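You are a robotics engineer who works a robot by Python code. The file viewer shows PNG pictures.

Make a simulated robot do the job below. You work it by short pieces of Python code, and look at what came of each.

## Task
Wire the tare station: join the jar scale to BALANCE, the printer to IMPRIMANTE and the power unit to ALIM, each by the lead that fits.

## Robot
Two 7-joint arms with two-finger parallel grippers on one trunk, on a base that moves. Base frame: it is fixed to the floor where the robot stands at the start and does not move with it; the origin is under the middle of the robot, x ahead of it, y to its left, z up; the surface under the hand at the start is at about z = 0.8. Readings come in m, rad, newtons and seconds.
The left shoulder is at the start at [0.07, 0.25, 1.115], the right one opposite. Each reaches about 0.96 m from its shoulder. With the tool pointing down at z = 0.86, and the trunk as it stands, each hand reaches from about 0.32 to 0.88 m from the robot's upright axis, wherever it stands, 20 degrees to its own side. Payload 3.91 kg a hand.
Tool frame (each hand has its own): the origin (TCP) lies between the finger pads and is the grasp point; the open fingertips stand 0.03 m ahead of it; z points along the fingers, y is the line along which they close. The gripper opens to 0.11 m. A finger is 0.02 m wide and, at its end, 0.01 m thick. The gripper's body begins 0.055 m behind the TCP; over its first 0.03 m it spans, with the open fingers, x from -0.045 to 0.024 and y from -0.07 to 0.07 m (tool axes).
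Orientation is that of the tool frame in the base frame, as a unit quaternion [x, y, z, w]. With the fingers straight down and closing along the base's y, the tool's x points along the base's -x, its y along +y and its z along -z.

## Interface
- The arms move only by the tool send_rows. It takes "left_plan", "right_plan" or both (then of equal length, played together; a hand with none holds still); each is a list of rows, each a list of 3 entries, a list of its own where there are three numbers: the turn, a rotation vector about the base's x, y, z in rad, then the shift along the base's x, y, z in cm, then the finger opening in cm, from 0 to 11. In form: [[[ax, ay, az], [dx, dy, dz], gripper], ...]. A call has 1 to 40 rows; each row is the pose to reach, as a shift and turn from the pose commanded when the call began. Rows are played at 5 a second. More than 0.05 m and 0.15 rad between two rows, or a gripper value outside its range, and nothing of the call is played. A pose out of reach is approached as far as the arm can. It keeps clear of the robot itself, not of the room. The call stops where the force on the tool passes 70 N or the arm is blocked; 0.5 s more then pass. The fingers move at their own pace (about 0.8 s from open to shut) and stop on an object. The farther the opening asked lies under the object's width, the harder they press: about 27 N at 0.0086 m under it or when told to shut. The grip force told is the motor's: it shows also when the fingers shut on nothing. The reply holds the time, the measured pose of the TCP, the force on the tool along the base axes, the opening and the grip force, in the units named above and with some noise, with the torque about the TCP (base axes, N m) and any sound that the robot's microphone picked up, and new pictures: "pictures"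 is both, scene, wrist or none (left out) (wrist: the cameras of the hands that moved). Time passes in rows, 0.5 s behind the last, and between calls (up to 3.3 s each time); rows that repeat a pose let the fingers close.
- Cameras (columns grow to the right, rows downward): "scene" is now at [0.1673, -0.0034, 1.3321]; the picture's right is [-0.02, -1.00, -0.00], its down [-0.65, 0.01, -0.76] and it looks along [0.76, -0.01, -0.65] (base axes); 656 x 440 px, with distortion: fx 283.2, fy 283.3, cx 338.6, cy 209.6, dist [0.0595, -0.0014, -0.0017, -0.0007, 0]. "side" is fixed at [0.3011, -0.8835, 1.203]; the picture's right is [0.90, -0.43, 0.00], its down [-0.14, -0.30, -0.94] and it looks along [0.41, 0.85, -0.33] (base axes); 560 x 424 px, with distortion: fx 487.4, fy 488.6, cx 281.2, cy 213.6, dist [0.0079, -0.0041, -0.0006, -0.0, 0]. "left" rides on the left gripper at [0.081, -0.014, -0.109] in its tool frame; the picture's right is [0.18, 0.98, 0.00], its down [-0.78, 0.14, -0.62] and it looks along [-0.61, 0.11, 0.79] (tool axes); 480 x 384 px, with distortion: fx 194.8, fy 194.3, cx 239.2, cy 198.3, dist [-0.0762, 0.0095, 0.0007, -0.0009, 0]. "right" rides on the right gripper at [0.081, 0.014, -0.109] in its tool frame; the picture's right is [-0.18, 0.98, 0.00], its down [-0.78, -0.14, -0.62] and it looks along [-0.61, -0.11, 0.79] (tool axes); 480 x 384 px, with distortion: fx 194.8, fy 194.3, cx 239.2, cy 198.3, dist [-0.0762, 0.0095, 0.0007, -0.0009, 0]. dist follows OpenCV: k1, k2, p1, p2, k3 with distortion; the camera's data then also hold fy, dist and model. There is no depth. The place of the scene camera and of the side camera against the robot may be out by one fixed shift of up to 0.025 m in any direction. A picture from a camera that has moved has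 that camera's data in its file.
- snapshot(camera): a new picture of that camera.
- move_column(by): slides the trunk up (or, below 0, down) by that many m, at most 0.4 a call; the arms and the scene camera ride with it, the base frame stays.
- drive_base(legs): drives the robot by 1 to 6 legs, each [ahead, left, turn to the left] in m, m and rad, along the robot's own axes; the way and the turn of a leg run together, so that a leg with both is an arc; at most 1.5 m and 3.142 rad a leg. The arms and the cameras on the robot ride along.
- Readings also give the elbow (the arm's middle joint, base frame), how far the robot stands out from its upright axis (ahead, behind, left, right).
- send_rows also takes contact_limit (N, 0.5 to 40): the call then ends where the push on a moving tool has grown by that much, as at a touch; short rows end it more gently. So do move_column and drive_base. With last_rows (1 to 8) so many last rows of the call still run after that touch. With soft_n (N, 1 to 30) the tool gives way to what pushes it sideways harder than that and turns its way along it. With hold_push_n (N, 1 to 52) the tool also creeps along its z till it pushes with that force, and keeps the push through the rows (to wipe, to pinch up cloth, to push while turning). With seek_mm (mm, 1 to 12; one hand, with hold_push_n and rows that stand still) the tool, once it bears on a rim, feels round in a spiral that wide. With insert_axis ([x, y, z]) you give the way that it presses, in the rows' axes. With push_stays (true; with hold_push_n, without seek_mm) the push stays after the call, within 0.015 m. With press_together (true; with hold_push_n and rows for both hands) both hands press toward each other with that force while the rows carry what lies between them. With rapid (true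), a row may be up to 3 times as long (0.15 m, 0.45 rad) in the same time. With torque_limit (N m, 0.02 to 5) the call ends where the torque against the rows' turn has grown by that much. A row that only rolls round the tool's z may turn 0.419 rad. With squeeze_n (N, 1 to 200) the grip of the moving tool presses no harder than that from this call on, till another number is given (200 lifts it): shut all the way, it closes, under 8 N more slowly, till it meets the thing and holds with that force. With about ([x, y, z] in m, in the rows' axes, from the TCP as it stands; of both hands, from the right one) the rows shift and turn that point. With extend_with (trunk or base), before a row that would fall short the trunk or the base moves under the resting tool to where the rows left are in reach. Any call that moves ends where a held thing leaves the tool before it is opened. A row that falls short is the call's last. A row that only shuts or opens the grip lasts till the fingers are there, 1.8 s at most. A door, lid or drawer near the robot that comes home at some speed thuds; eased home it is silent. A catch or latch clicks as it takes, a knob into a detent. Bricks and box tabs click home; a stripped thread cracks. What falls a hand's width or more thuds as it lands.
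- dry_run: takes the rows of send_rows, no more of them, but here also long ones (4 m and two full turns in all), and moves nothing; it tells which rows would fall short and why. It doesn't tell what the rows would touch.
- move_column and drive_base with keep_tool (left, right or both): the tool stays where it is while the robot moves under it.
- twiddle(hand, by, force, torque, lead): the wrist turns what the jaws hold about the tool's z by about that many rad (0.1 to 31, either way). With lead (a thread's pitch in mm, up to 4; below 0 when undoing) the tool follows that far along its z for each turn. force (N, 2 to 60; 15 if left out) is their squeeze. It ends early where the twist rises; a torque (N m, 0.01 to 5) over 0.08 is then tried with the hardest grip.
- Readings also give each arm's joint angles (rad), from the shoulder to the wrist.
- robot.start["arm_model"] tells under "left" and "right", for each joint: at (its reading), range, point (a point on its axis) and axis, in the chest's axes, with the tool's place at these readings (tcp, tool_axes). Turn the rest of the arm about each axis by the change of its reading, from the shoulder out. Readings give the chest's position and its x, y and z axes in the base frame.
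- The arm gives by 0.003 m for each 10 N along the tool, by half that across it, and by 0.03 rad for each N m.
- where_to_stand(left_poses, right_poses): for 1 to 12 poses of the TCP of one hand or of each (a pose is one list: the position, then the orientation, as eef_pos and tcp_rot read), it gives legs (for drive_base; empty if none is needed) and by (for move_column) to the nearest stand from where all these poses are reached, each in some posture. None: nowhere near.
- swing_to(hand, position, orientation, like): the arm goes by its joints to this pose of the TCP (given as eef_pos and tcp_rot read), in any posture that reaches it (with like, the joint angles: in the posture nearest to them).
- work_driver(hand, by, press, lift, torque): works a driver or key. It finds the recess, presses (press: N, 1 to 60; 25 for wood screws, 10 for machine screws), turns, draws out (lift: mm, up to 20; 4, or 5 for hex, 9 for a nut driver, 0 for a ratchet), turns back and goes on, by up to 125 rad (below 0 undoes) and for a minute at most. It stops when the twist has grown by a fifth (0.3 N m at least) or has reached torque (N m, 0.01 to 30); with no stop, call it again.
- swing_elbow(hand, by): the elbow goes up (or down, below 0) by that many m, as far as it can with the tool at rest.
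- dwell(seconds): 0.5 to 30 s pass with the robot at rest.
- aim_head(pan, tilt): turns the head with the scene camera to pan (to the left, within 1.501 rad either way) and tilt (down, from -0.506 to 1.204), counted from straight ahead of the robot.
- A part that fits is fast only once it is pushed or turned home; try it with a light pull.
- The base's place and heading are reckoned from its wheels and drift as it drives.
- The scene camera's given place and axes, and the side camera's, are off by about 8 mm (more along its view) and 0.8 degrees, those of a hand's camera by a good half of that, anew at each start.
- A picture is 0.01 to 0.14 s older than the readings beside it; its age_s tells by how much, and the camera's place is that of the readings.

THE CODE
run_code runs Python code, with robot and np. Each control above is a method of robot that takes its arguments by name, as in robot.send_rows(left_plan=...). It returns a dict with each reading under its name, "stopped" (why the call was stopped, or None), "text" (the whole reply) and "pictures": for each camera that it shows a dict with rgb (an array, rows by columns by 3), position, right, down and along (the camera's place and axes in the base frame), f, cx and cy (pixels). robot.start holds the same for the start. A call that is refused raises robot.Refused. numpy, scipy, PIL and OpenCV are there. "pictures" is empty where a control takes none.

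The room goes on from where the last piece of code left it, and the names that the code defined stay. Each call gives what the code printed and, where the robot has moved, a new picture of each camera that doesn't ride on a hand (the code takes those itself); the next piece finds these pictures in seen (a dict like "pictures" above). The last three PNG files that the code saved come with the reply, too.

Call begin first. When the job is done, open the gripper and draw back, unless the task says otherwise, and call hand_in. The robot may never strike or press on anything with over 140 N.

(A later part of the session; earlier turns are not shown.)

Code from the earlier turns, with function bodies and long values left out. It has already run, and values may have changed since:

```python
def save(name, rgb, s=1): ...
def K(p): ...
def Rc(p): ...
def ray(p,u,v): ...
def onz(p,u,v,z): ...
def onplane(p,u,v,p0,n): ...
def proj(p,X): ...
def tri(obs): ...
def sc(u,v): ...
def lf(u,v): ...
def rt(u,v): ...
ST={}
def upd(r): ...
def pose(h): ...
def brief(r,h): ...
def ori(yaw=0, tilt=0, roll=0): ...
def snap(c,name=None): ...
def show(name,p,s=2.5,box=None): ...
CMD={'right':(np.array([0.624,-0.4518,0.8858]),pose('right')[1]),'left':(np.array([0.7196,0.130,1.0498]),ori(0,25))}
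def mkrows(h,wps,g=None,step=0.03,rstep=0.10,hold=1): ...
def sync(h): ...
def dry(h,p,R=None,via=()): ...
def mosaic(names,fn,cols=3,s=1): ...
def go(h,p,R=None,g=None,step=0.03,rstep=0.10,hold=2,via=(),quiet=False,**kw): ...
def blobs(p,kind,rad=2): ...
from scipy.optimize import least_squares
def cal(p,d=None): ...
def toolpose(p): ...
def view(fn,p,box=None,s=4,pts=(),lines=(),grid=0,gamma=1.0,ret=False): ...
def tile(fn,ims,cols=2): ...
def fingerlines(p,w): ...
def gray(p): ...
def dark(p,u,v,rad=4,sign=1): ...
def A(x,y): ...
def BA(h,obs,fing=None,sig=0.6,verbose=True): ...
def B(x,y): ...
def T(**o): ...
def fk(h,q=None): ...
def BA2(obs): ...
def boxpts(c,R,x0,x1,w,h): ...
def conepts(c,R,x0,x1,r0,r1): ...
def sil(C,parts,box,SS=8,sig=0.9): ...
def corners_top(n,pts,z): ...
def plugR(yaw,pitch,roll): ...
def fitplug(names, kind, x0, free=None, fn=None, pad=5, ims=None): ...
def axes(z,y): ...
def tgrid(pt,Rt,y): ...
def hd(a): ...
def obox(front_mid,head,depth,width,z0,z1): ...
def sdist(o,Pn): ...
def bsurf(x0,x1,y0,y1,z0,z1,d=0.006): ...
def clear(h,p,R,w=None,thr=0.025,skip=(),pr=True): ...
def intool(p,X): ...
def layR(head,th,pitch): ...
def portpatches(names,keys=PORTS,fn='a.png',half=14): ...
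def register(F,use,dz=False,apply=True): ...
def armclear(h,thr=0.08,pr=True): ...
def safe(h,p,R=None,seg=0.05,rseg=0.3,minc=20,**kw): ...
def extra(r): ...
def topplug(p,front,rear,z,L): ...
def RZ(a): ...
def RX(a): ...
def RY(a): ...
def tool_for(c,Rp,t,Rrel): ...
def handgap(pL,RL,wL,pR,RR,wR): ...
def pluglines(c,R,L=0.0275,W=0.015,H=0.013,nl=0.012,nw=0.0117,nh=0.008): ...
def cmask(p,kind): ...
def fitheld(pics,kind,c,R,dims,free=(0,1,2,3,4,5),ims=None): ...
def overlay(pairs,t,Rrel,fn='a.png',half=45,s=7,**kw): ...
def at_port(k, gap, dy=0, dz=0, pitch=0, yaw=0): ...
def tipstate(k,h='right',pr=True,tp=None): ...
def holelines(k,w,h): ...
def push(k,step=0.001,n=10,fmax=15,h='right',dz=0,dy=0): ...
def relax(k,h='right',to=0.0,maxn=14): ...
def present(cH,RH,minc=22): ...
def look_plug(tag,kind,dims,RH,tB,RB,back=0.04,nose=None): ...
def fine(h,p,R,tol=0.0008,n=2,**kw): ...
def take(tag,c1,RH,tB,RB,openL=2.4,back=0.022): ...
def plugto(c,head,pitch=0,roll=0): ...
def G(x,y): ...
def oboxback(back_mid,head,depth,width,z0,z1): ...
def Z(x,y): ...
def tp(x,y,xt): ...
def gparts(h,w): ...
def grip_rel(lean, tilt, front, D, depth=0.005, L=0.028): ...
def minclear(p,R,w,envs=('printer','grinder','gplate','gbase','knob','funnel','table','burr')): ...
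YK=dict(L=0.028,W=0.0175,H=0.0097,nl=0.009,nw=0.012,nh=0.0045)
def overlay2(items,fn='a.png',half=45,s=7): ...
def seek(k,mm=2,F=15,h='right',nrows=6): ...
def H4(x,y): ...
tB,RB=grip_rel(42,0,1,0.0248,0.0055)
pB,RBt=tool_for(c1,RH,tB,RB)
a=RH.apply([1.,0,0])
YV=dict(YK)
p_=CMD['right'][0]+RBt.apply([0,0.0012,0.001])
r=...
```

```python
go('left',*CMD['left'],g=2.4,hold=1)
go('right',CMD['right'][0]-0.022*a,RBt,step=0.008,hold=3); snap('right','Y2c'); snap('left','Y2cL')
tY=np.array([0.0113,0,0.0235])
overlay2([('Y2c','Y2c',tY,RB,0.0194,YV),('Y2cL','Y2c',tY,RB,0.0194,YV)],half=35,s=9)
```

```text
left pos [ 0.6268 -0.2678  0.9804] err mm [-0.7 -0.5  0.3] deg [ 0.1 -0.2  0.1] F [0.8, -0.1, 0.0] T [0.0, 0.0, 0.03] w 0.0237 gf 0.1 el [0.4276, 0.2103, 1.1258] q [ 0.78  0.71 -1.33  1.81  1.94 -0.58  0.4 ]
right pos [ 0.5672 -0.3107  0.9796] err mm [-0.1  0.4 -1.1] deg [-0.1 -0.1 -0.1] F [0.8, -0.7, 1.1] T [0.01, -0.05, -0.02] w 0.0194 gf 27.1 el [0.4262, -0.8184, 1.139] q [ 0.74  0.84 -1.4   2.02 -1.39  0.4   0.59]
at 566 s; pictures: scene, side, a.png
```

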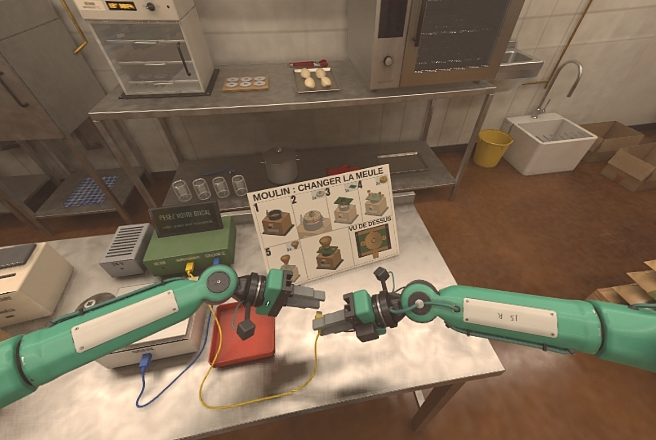

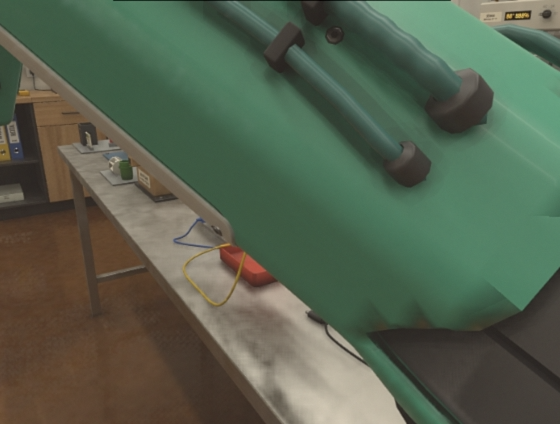

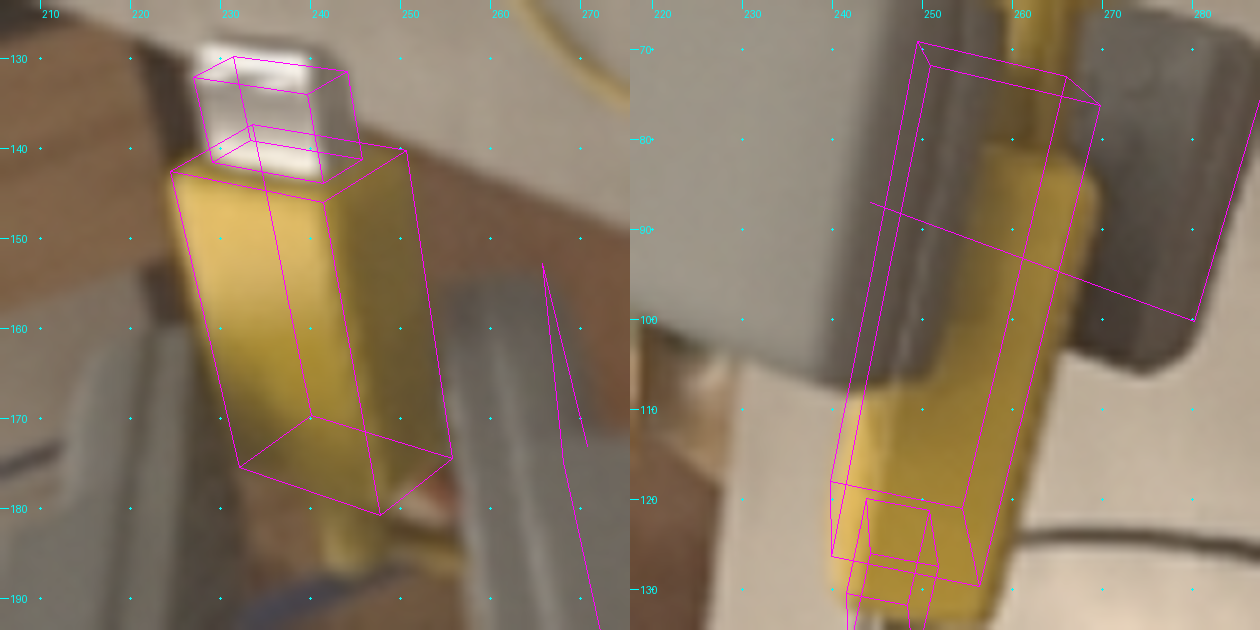

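```python
go('left',CMD['left'][0]+[0.04,0,0],hold=4); armclear('left')
q=snap('left','Y2dL'); snap('right','Y2d')
pt,Rt=pose('right'); C=cal(q)
u,v=proj(C,pt+Rt.apply(tY)+[0.008,0,0]); print(u,v,C['position'],pt+Rt.apply(tY))
view('a.png',q,(u-50,v-50,u+50,v+50),10,grid=10,gamma=0.8)
```

```text
left pos [ 0.67   -0.2695  0.9808] err mm [ 2.5 -2.2  0.7] deg [ 0.1 -0.2  0.1] F [1.0, 0.5, 0.4] T [-0.05, -0.03, -0.04] w 0.0237 gf 0.1 el [0.439, 0.1951, 1.1183] q [ 0.8   0.65 -1.28  1.7   2.   -0.66  0.35]
arm left [(55, 'fore2', 'poster')]
274.0439082227013 34.98720187224279 [ 0.5962 -0.1876  1.0319] [ 0.5786 -0.2894  0.97  ]
at 568 s; pictures: scene, side, a.png
```

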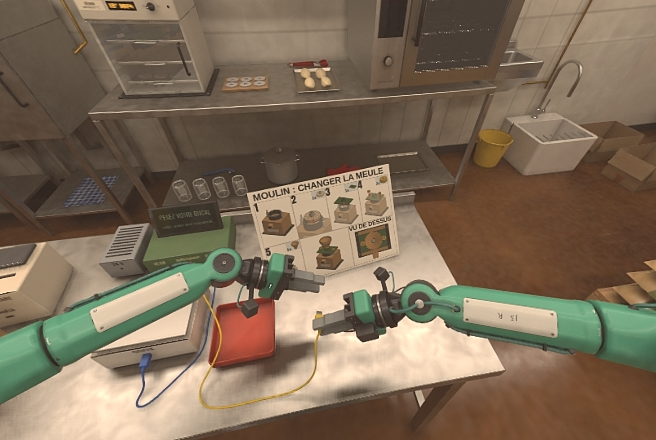

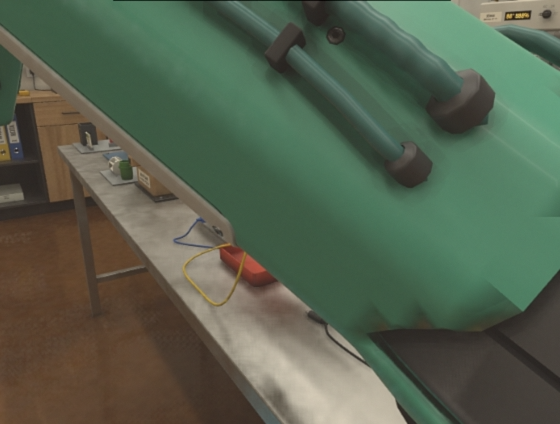

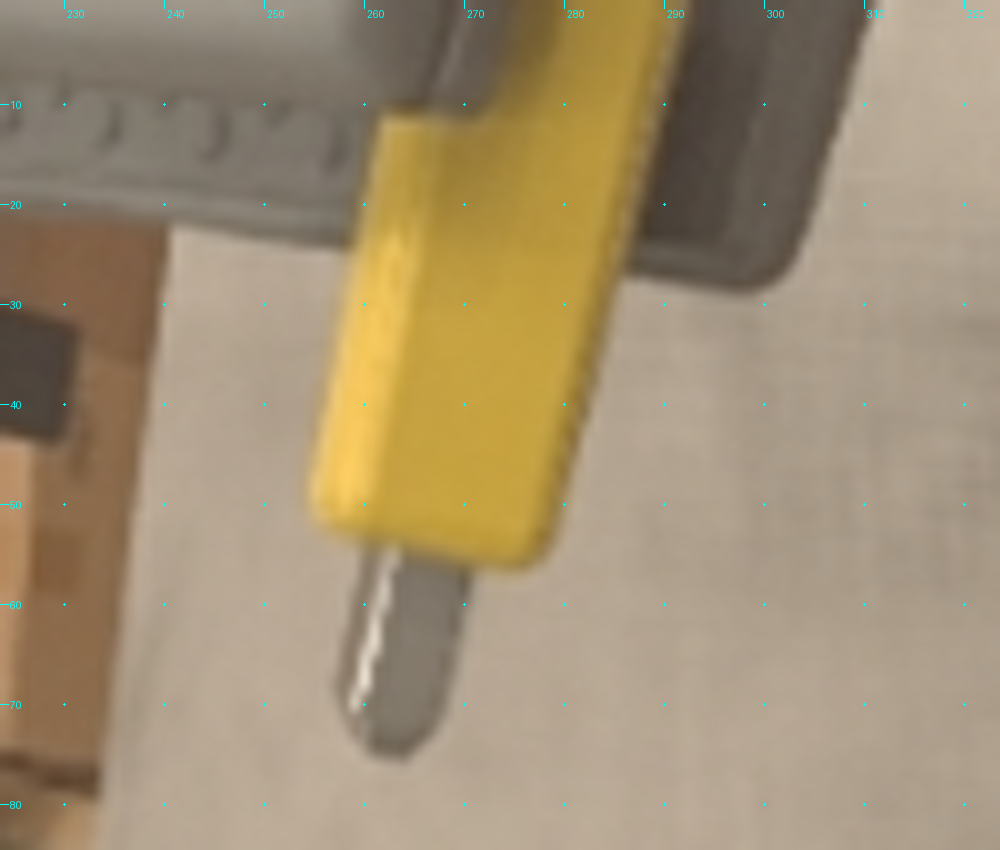

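```python
def ray_to_line(C,uv,p0,d):
    # point on line p0+s*d nearest to pixel uv
    s=least_squares(lambda s: proj(C,p0+s[0]*d)-np.array(uv),[0.0],x_scale=0.001); return s.x[0],s.fun
X=Rt.apply([1.,0,0])
for nm,uv,yz in(('tip',(262.5,75.5),(0,0.0235)),('front',(265.5,55),(0,0.0235)),('lowfinger',(297,28.8),(0.018,0.028)),('lowfinger2',(245,23),(0.018,0.0)),('upfinger',(268,11.5),(-0.011,0.028))):
    s,f=ray_to_line(C,uv,pt+Rt.apply([0,*yz]),X); print(nm,round(s*1000,1),f.round(1))
```

```text
tip 37.6 [1.8 0.4]
front 28.3 [3.6 0.8]
lowfinger 13.3 [5.6 1.7]
lowfinger2 14.4 [15.2  3.1]
upfinger 12.7 [5.  1.1]
at 568 s; pictures: none, as the robot has not moved
```

```python
HELD=dict(t=np.array([0.0114,0,0.0235]),R=RB,L=0.028,nl=0.009)
p0,R0=CMD['left']
safe('left',p0+[-0.02,0.08,0.12],R0,seg=0.08)
pk=np.array([0.56,0.12,1.24])
dry('left',pk,ori(0,0))
safe('left',pk,ori(0,0),seg=0.1)
print(ST['right_width'])
```

```text
left pos [ 0.6484 -0.1881  1.0991] err mm [ 0.9 -0.8 -1. ] deg [ 0.1 -0.2  0.1] F [-0.6, 0.0, -0.7] T [0.01, -0.01, -0.02] w 0.0237 gf 0.1 el [0.4046, 0.2691, 1.1897] q [ 0.91  0.91 -1.19  1.95  2.09 -0.75  0.48]
arm left []
every row is in reach
left pos [0.5589 0.122  1.2387] err mm [-1.1  2.  -1.3] deg [-0.  -0.   0.1] F [-0.4, 0.6, 0.2] T [0.02, -0.02, -0.01] w 0.0237 gf 0.2 el [0.2775, 0.3506, 1.3391] q [ 1.41  1.4  -1.14  2.18  1.7  -1.81  0.75]
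arm left []
0.0194
at 575 s; pictures: scene, side
```

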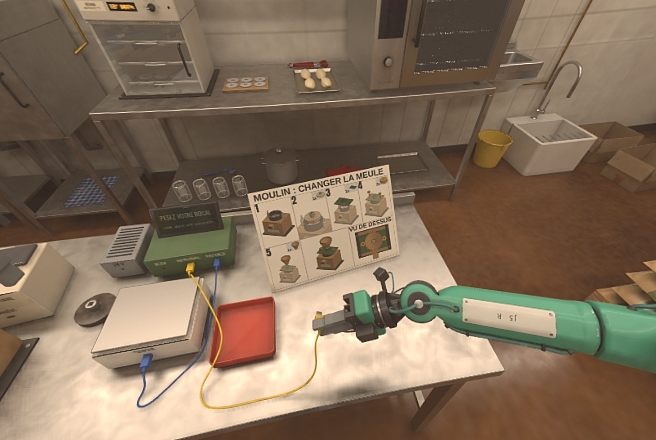

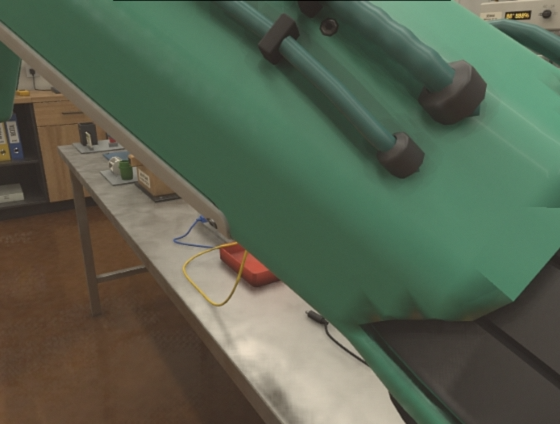

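```python
p1,R1=plugto([0.58,-0.27,1.12],5); p2,R2=plugto([0.66,-0.20,1.38],5)
dry('right',p2,R2,via=[(p1,R1)])
go('right',p1,R1,step=0.025,hold=0); go('right',p2,R2,step=0.025,hold=3); armclear('right')
```

```text
every row is in reach
right pos [ 0.5706 -0.2859  1.1373] err mm [ 0.6  0.8 -0.2] deg [ 0.1 -0.   0.2] F [-0.1, 0.4, -0.8] T [-0.01, -0.01, 0.0] w 0.0194 gf 27.1 el [0.5359, -0.7819, 1.2565] q [ 1.26  0.73 -1.44  2.22 -1.68  0.92  1.38]
right pos [ 0.6493 -0.2179  1.3963] err mm [-0.7 -1.2 -1.2] deg [ 0.1 -0.   0.2] F [-0.5, 0.1, -0.2] T [-0.03, 0.01, -0.01] w 0.0194 gf 26.5 el [0.6023, -0.6811, 1.3935] q [ 1.68  0.44 -1.18  1.8  -1.23  1.24  1.38]
arm right []
at 581 s; pictures: scene, side
```

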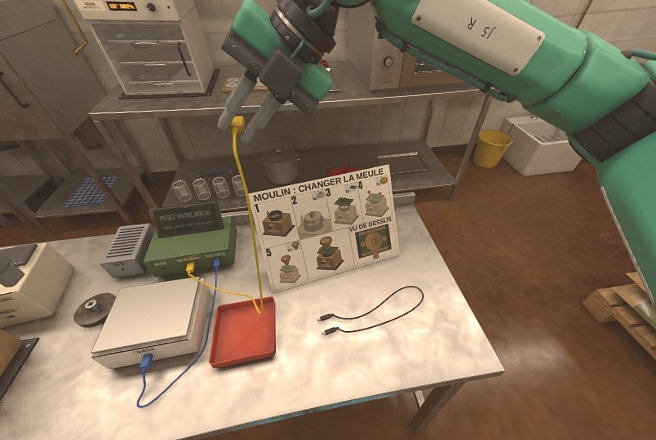

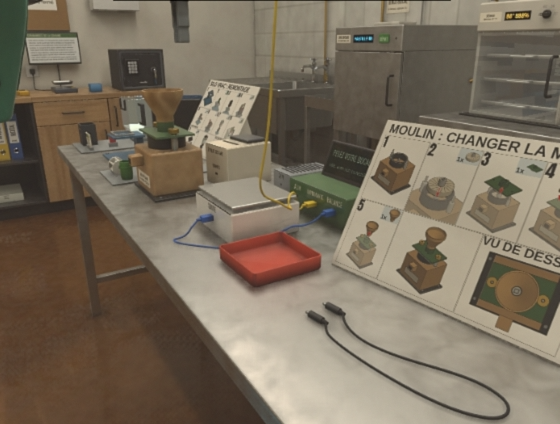

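```python
p3,R3=plugto([0.79,-0.15,1.49],5)
dry('right',p3,R3)
go('right',p3,R3,step=0.02,hold=2)
print({k:ST[k] for k in ST if 'robot' in k or 'stands' in k})
r=upd(robot.drive_base(legs=[[0.0,0.30,0]])); extra(r); sync('left'); sync('right'); print(r['stopped'],{k:ST[k] for k in ST if 'robot' in k},pose('right')[0],ST['right_width'],ST['right_wrist_force'])
```

```text
every row is in reach
right pos [ 0.7805 -0.1655  1.5058] err mm [ 0.5  1.2 -1.7] deg [ 0.1 -0.   0.2] F [0.2, -0.2, -0.3] T [-0.03, 0.0, -0.02] w 0.0194 gf 26.8 el [0.6102, -0.5607, 1.4595] q [ 1.84  0.13 -1.14  1.07 -1.14  1.47  1.05]
{'robot x, y, heading': [0.1484, -0.2941, 0.038], 'stands out': [0.749, 0.29, 0.719, 0.368]}
None {'robot x, y, heading': [0.1351, 0.0102, 0.042]} [0.7666 0.1464 1.5052] 0.0194 [-0.6, 0.1, -0.1]
at 587 s; pictures: scene, side
```

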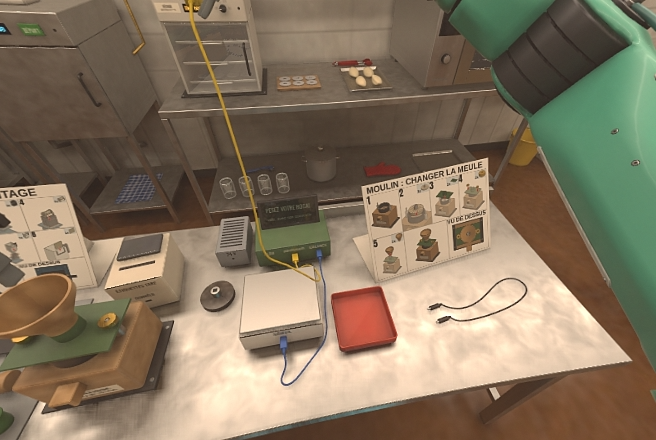

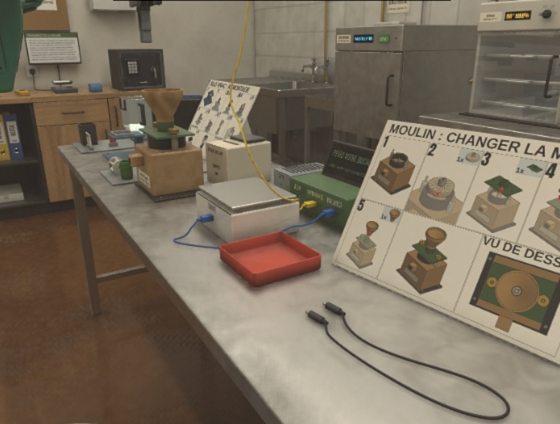

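```python
a_=snap('scene','s1'); b_=snap('side','d1')
tile('a.png',[view(None,a_,(220,200,350,320),5,ret=True,grid=20),view(None,b_,(220,120,350,240),5,ret=True,grid=20)])
```

```text
at 588 s; pictures: a.png
```

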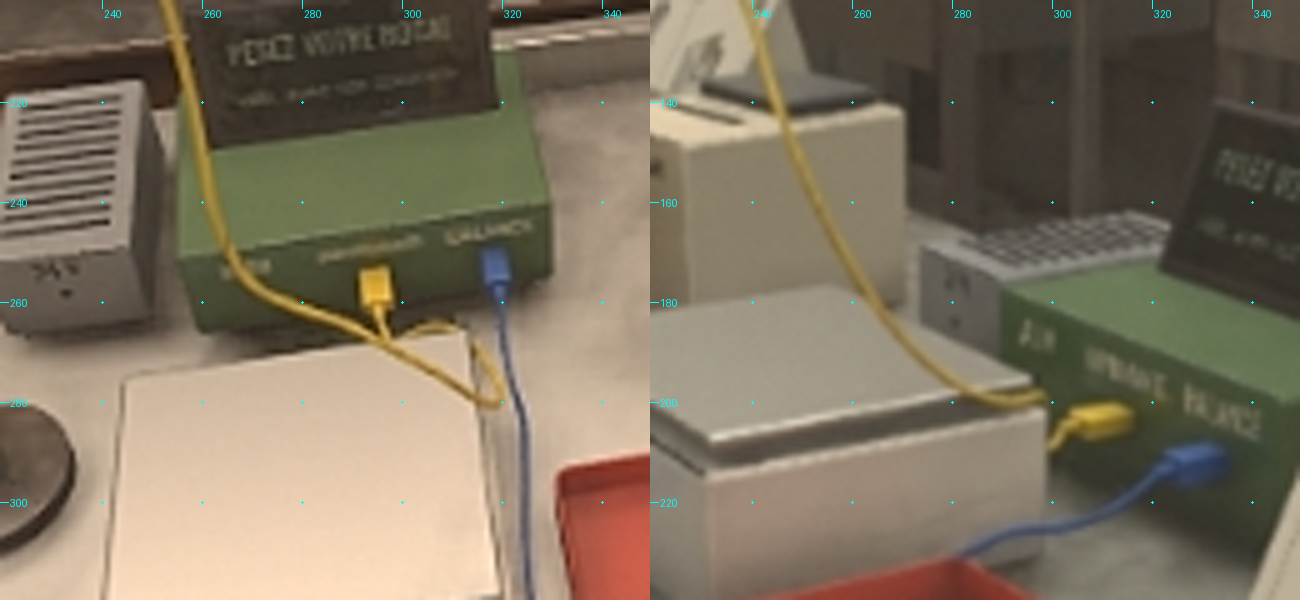

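```python
print({k:ST[k] for k in ST if 'trunk' in k or 'chest p' in k})
pa,Ra=plugto([0.80,-0.15,1.49],5); pb,Rb=plugto([0.90,-0.10,1.50],5); pc,Rc_=plugto([0.90,-0.03,1.57],5)
dry('right',pc,Rc_,via=[(pa,Ra),(pb,Rb)])
```

```text
{'trunk travel left (down, up)': [-0.78, 0.16], 'chest position': [0.1391, 0.0163, 1.3462]}
right hand would fall short: row 12 (row 12: joint 4 at its end (1 is at the shoulder); short by 0.043 m and 0.0 rad; the last pose is in reach with the trunk moved by 0.05 m; with extend_with the robot looks for a place from which the rows are in reach)
at 588 s; pictures: scene, side
```

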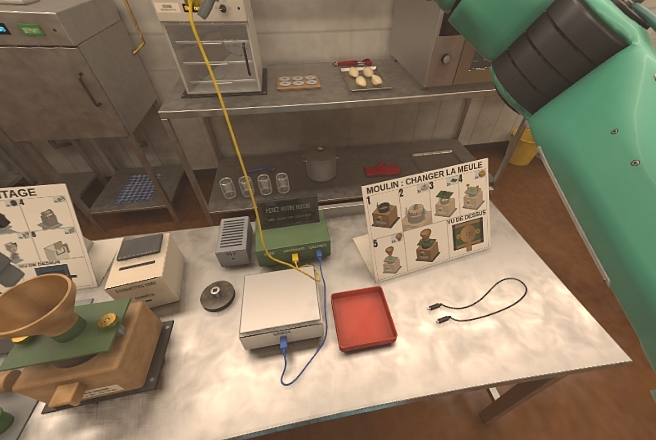

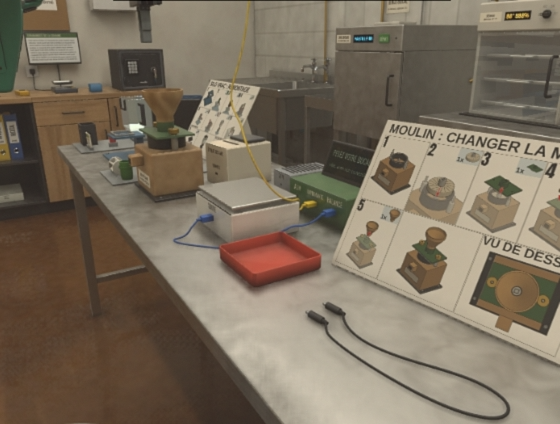

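```python
upd(robot.dwell(seconds=1.0))
go('right',pa,Ra,step=0.02,hold=0,quiet=True)
pb,Rb=plugto([0.89,-0.12,1.49],5)
go('right',pb,Rb,step=0.015,hold=8)
a_=snap('scene','s1'); b_=snap('side','d1')
tile('a.png',[view(None,a_,(250,180,390,320),5,ret=True,grid=20),view(None,b_,(250,110,390,250),5,ret=True,grid=20)])
```

```text
right pos [ 0.8812 -0.137   1.5084] err mm [ 1.2 -0.3  0.9] deg [-0.1  0.1  0.1] F [-0.3, 0.4, -0.1] T [-0.01, 0.02, -0.01] w 0.0194 gf 26.4 el [0.5819, -0.3534, 1.4591] q [ 1.85  0.38 -1.1   0.69 -1.13  1.83  0.56]
at 597 s; pictures: scene, side, a.png
```

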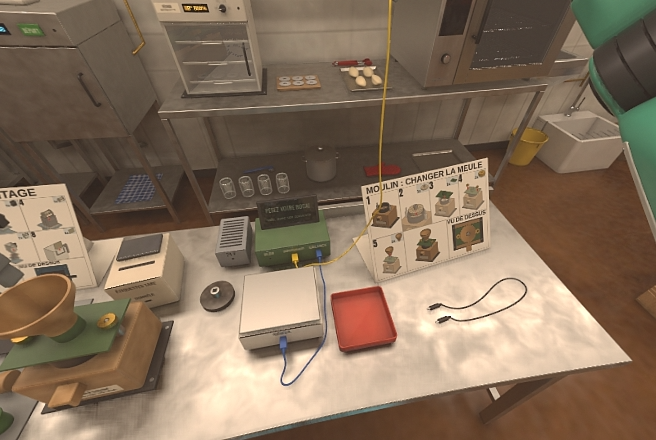

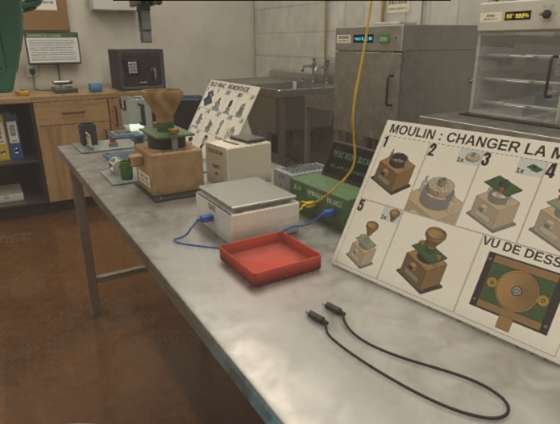

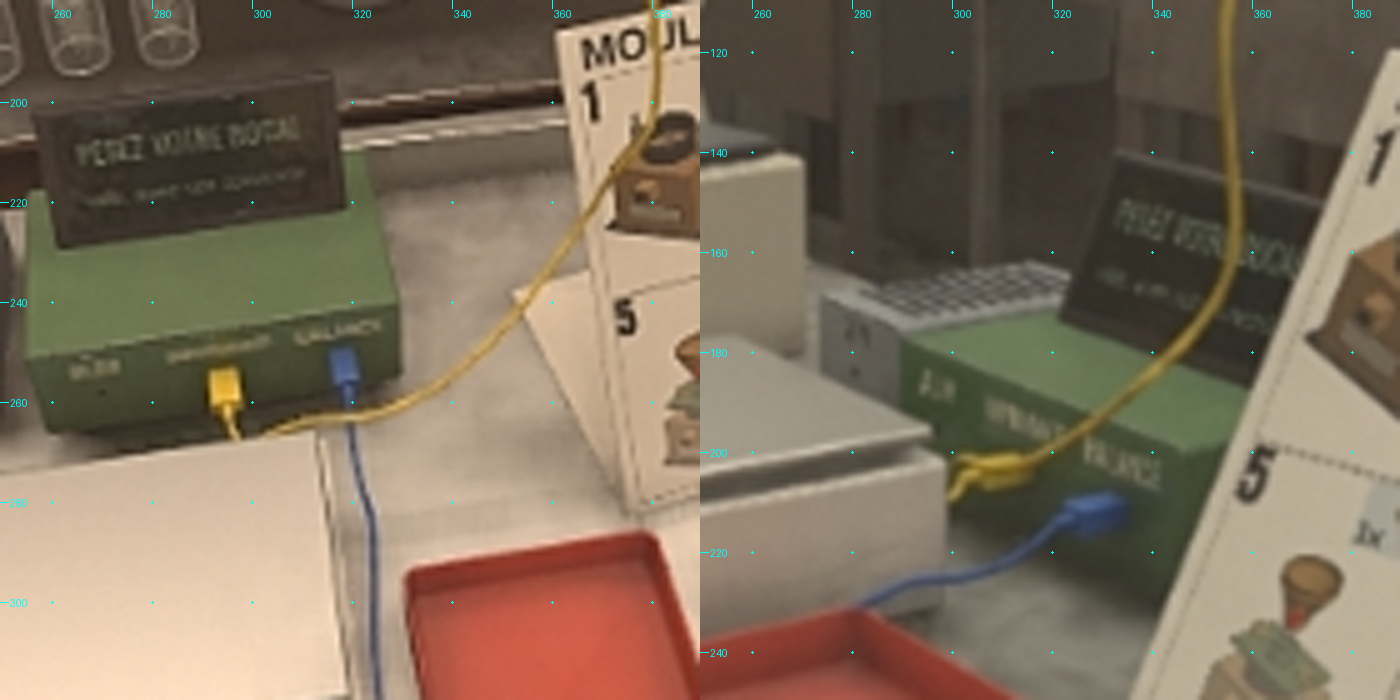

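```python
pc,Rc_=plugto([0.875,0.05,1.50],5); pd,Rd=plugto([0.85,0.20,1.47],5)
rr=dry('right',pd,Rd,via=[(pc,Rc_)])
if 'every row' in rr['text']:
    go('right',pd,Rd,via=[(pc,Rc_)],step=0.012,hold=6)
a_=snap('scene','s1'); b_=snap('side','d1')
tile('a.png',[view(None,a_,(200,180,340,320),5,ret=True,grid=20),view(None,b_,(220,110,360,250),5,ret=True,grid=20)])
```

```text
every row is in reach
right pos [0.8406 0.1834 1.4881] err mm [0.6 0.1 0.6] deg [-0.1  0.1  0.1] F [0.5, -0.6, -0.6] T [-0.02, -0.03, 0.01] w 0.0194 gf 27.0 el [0.5871, -0.1552, 1.4721] q [ 1.87 -0.1  -1.15  0.57 -1.17  1.53  0.78]
at 604 s; pictures: scene, side, a.png
```

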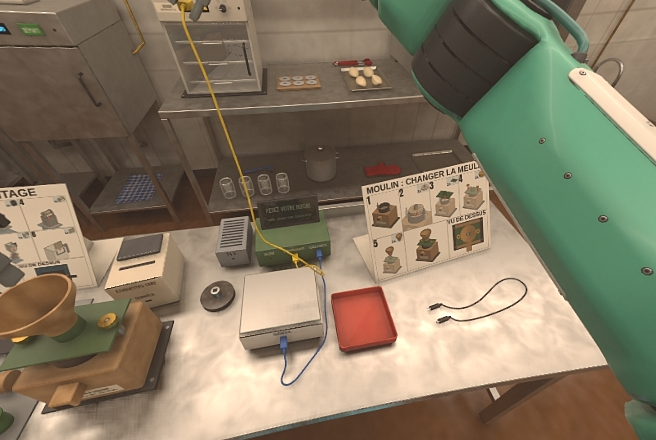

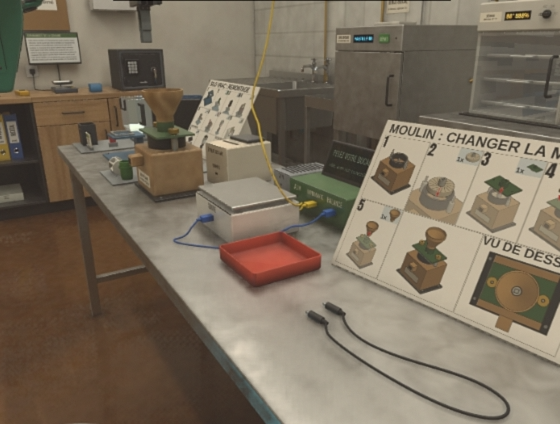

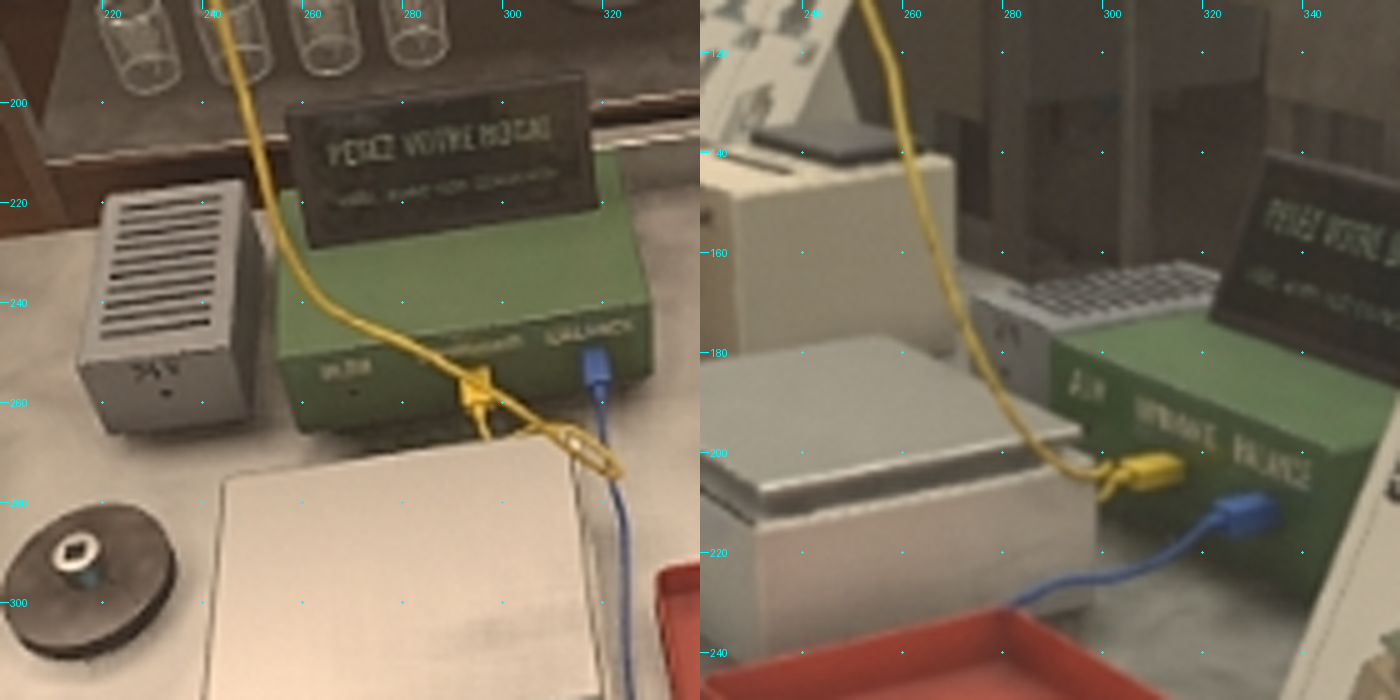

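```python
r=upd(robot.move_column(by=0.06,contact_limit=2.5)); extra(r); sync('left'); sync('right'); print(r['stopped'],pose('right')[0],r['right_wrist_force'],r['right_width'])
r=upd(robot.dwell(seconds=1.0)); print(r['right_wrist_force'])
a_=snap('scene','s1'); b_=snap('side','d1')
tile('a.png',[view(None,a_,(200,190,340,330),5,ret=True,grid=20),view(None,b_,(220,110,360,250),5,ret=True,grid=20)])
```

```text
None [0.8411 0.1845 1.5479] [-0.1, 0.0, -0.1] 0.0194
[-0.1, -0.3, -0.3]
at 609 s; pictures: scene, side, a.png
```

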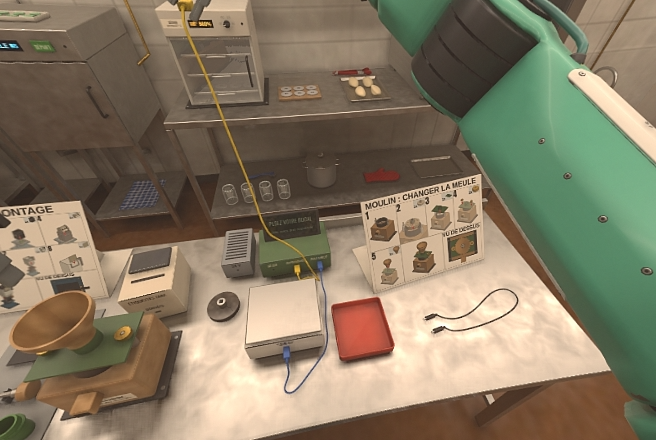

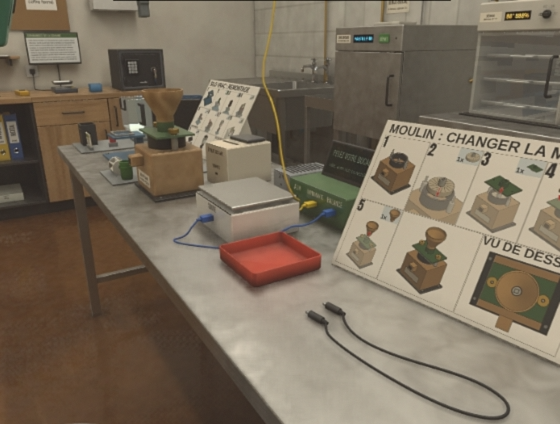

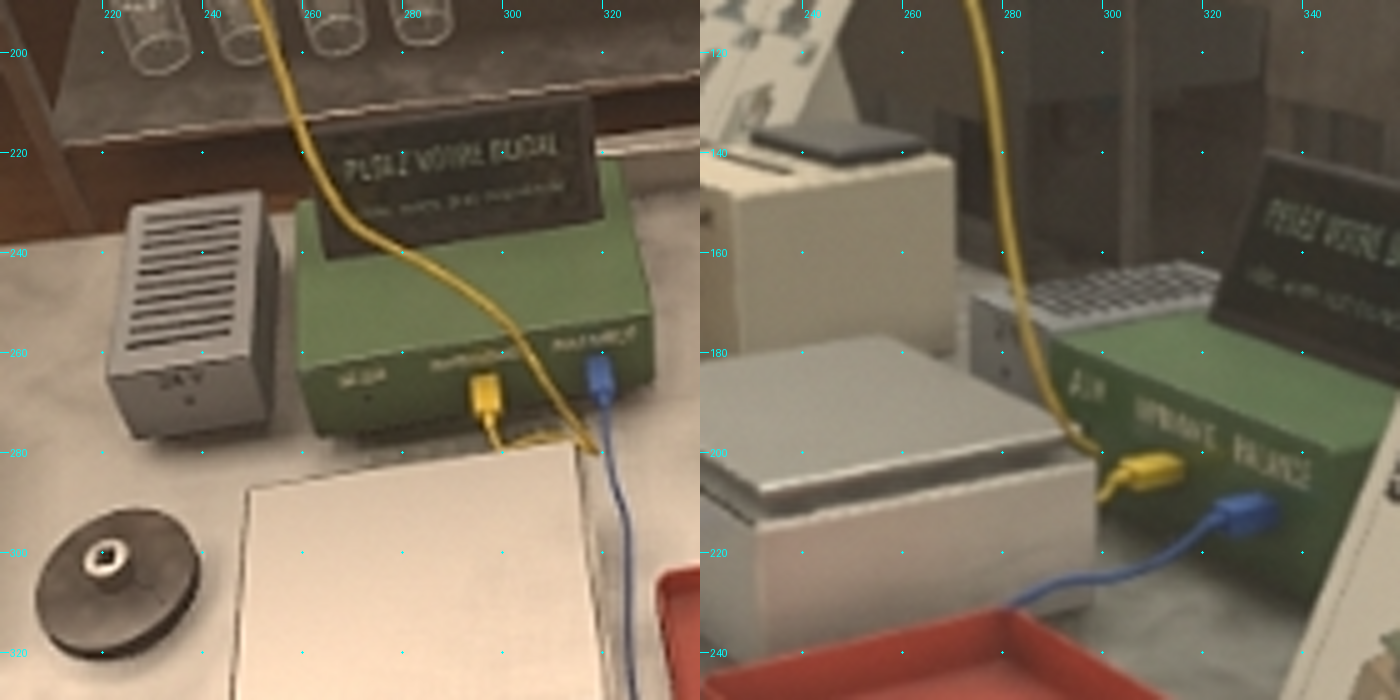

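```python
r=upd(robot.drive_base(legs=[[0.012,0.16,0]],contact_limit=2.5)); extra(r); sync('left'); sync('right'); print(r['stopped'],ST['robot x, y, heading'],pose('right')[0],r['right_wrist_force'],r['right_width'])
r=upd(robot.dwell(seconds=1.0)); print(r['right_wrist_force'])
a_=snap('scene','s1'); b_=snap('side','d1')
tile('a.png',[view(None,a_,(260,190,400,330),5,ret=True,grid=20),view(None,b_,(220,110,360,250),5,ret=True,grid=20)])
```

```text
None [0.1411, 0.1716, 0.045] [0.8462 0.3429 1.5489] [0.9, 0.4, -0.3] 0.0194
[-0.5, -0.9, 0.1]
at 614 s; pictures: scene, side, a.png
```

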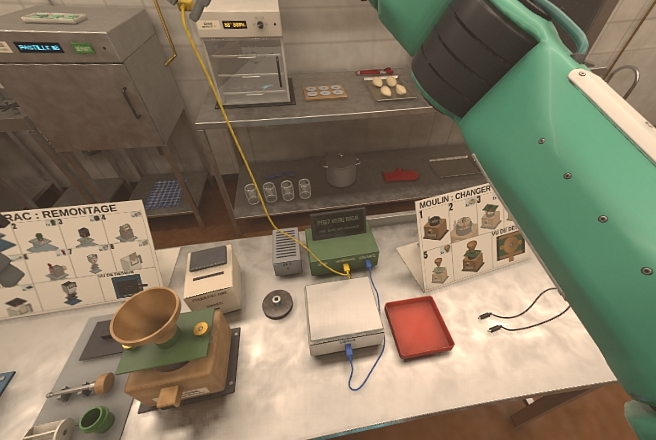

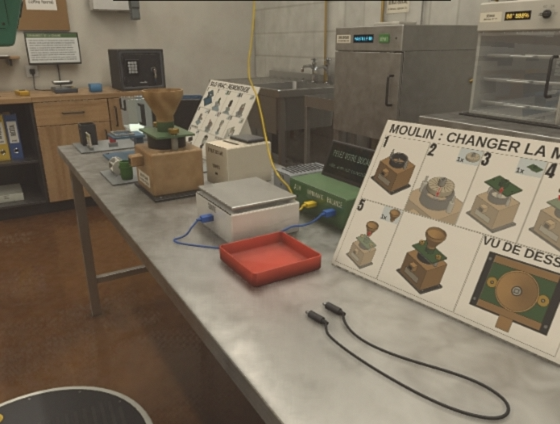

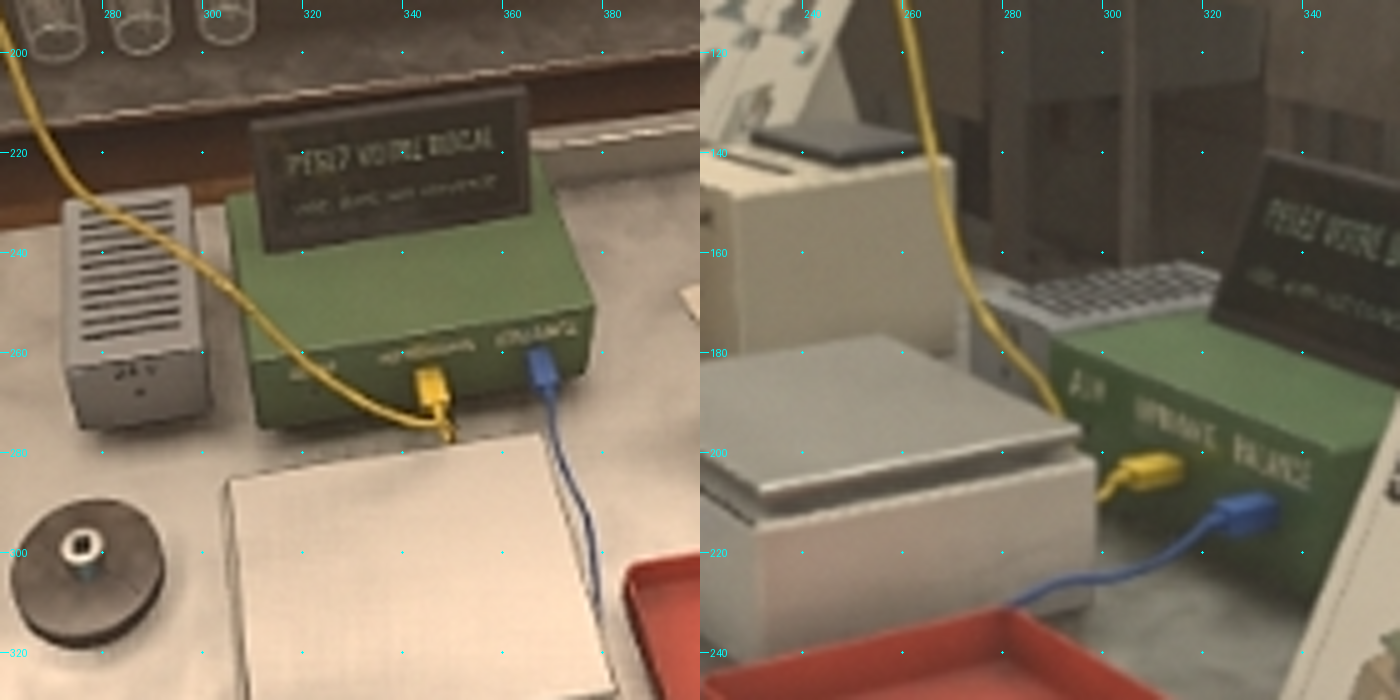

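```python
for i in range(2):
    r=upd(robot.move_column(by=-0.035)); sync('left'); sync('right')
    r=upd(robot.drive_base(legs=[[0.001,0.075,0]],contact_limit=2.5)); extra(r); sync('left'); sync('right'); print(r['stopped'],ST['robot x, y, heading'],pose('right')[0],r['right_wrist_force'],r['right_width'])
    if r['stopped']: break
print(pose('left')[0],ST['chest position']); armclear('left')
```

```text
None [0.1381, 0.2495, 0.045] [0.8436 0.4221 1.5128] [-1.1, 0.1, -0.1] 0.0194
None [0.1347, 0.3241, 0.044] [0.8415 0.4979 1.4774] [0.3, -0.2, -0.8] 0.0194
[0.5443 0.7453 1.2275] [0.1408, 0.329, 1.3359]
arm left []
at 621 s; pictures: scene, side
```

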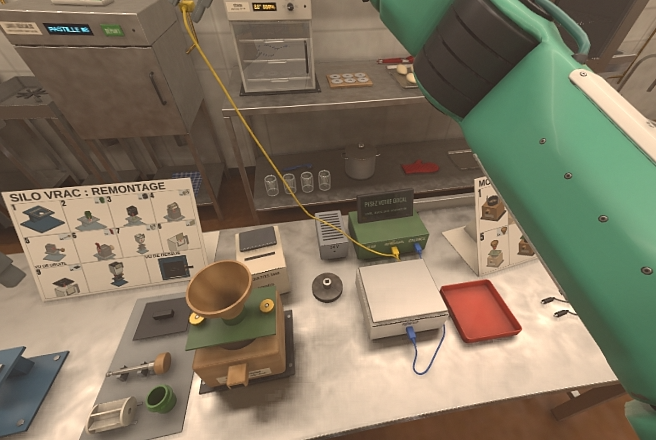

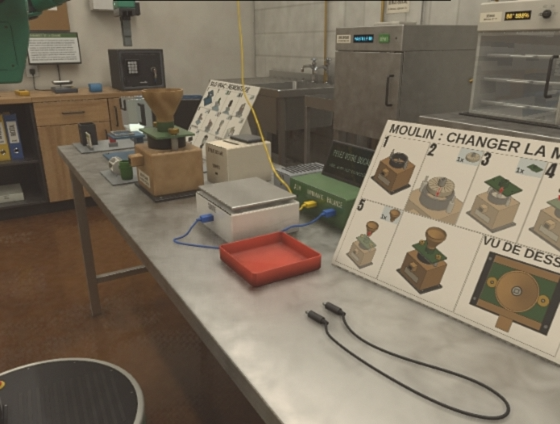

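```python
pa,Ra=plugto([0.84,0.47,1.38],10); pb,Rb=plugto([0.80,0.42,1.28],12.7)
rr=dry('right',pb,Rb,via=[(pa,Ra)])
go('right',pb,Rb,via=[(pa,Ra)],step=0.015,hold=4); armclear('right')
a_=snap('scene','s1'); b_=snap('side','d1'); snap('right','r1')
tile('a.png',[view(None,a_,(270,170,450,330),4,ret=True,grid=20),view(None,b_,(170,100,350,260),4,ret=True,grid=20)])
```

```text
every row is in reach
right pos [0.7911 0.4002 1.2998] err mm [-1.2 -2.   2.3] deg [0.1 0.1 0.1] F [0.0, 0.1, -0.2] T [0.01, 0.0, -0.01] w 0.0194 gf 26.7 el [0.6075, -0.0074, 1.3255] q [ 1.52  0.31 -1.19  1.3  -1.21  1.37  0.81]
arm right []
at 626 s; pictures: scene, side, a.png
```

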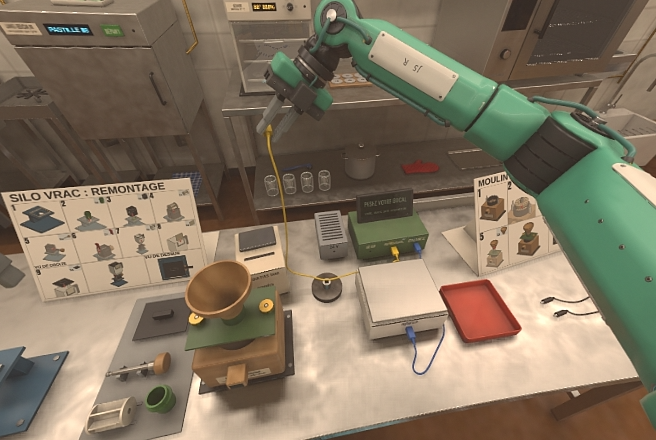

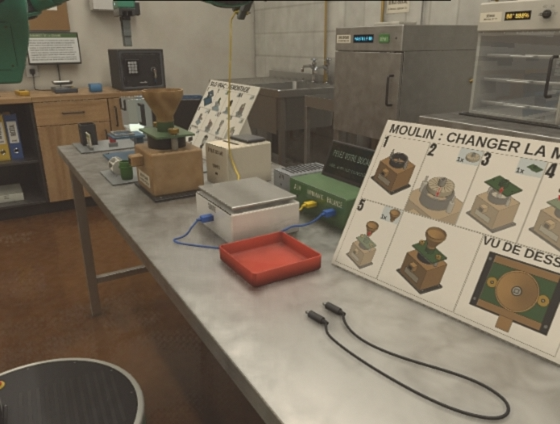

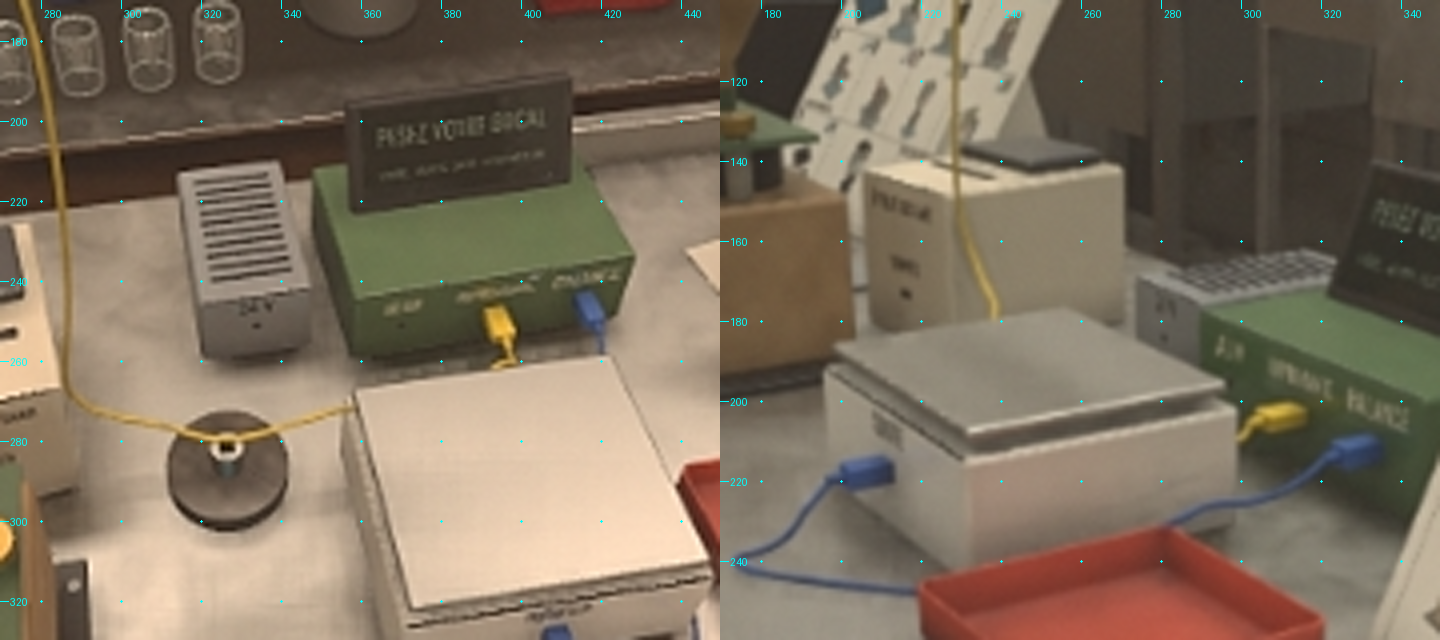

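```python
pa,Ra=plugto([0.62,0.33,1.27],12.7); pb,Rb=plugto([0.58,0.32,1.12],12.7)
rr=dry('right',pb,Rb,via=[(pa,Ra)]); clear('right',pb,Rb,0.02)
if 'every row' in rr['text']: go('right',pb,Rb,via=[(pa,Ra)],step=0.015,hold=4); armclear('right')
a_=snap('scene','s1'); b_=snap('side','d1'); snap('right','r1')
tile('a.png',[view(None,a_,(250,200,430,380),4,ret=True,grid=20),view(None,b_,(130,80,310,260),4,ret=True,grid=20)])
```

```text
every row is in reach
clear []
right pos [0.5704 0.3005 1.1383] err mm [-1.9 -1.7  0.8] deg [0.1 0.1 0.1] F [-0.1, 0.3, -0.6] T [-0.02, 0.03, -0.01] w 0.0194 gf 26.8 el [0.5036, -0.1815, 1.2285] q [ 1.18  0.79 -1.28  2.17 -1.48  1.06  1.08]
arm right []
at 632 s; pictures: scene, side, a.png
```

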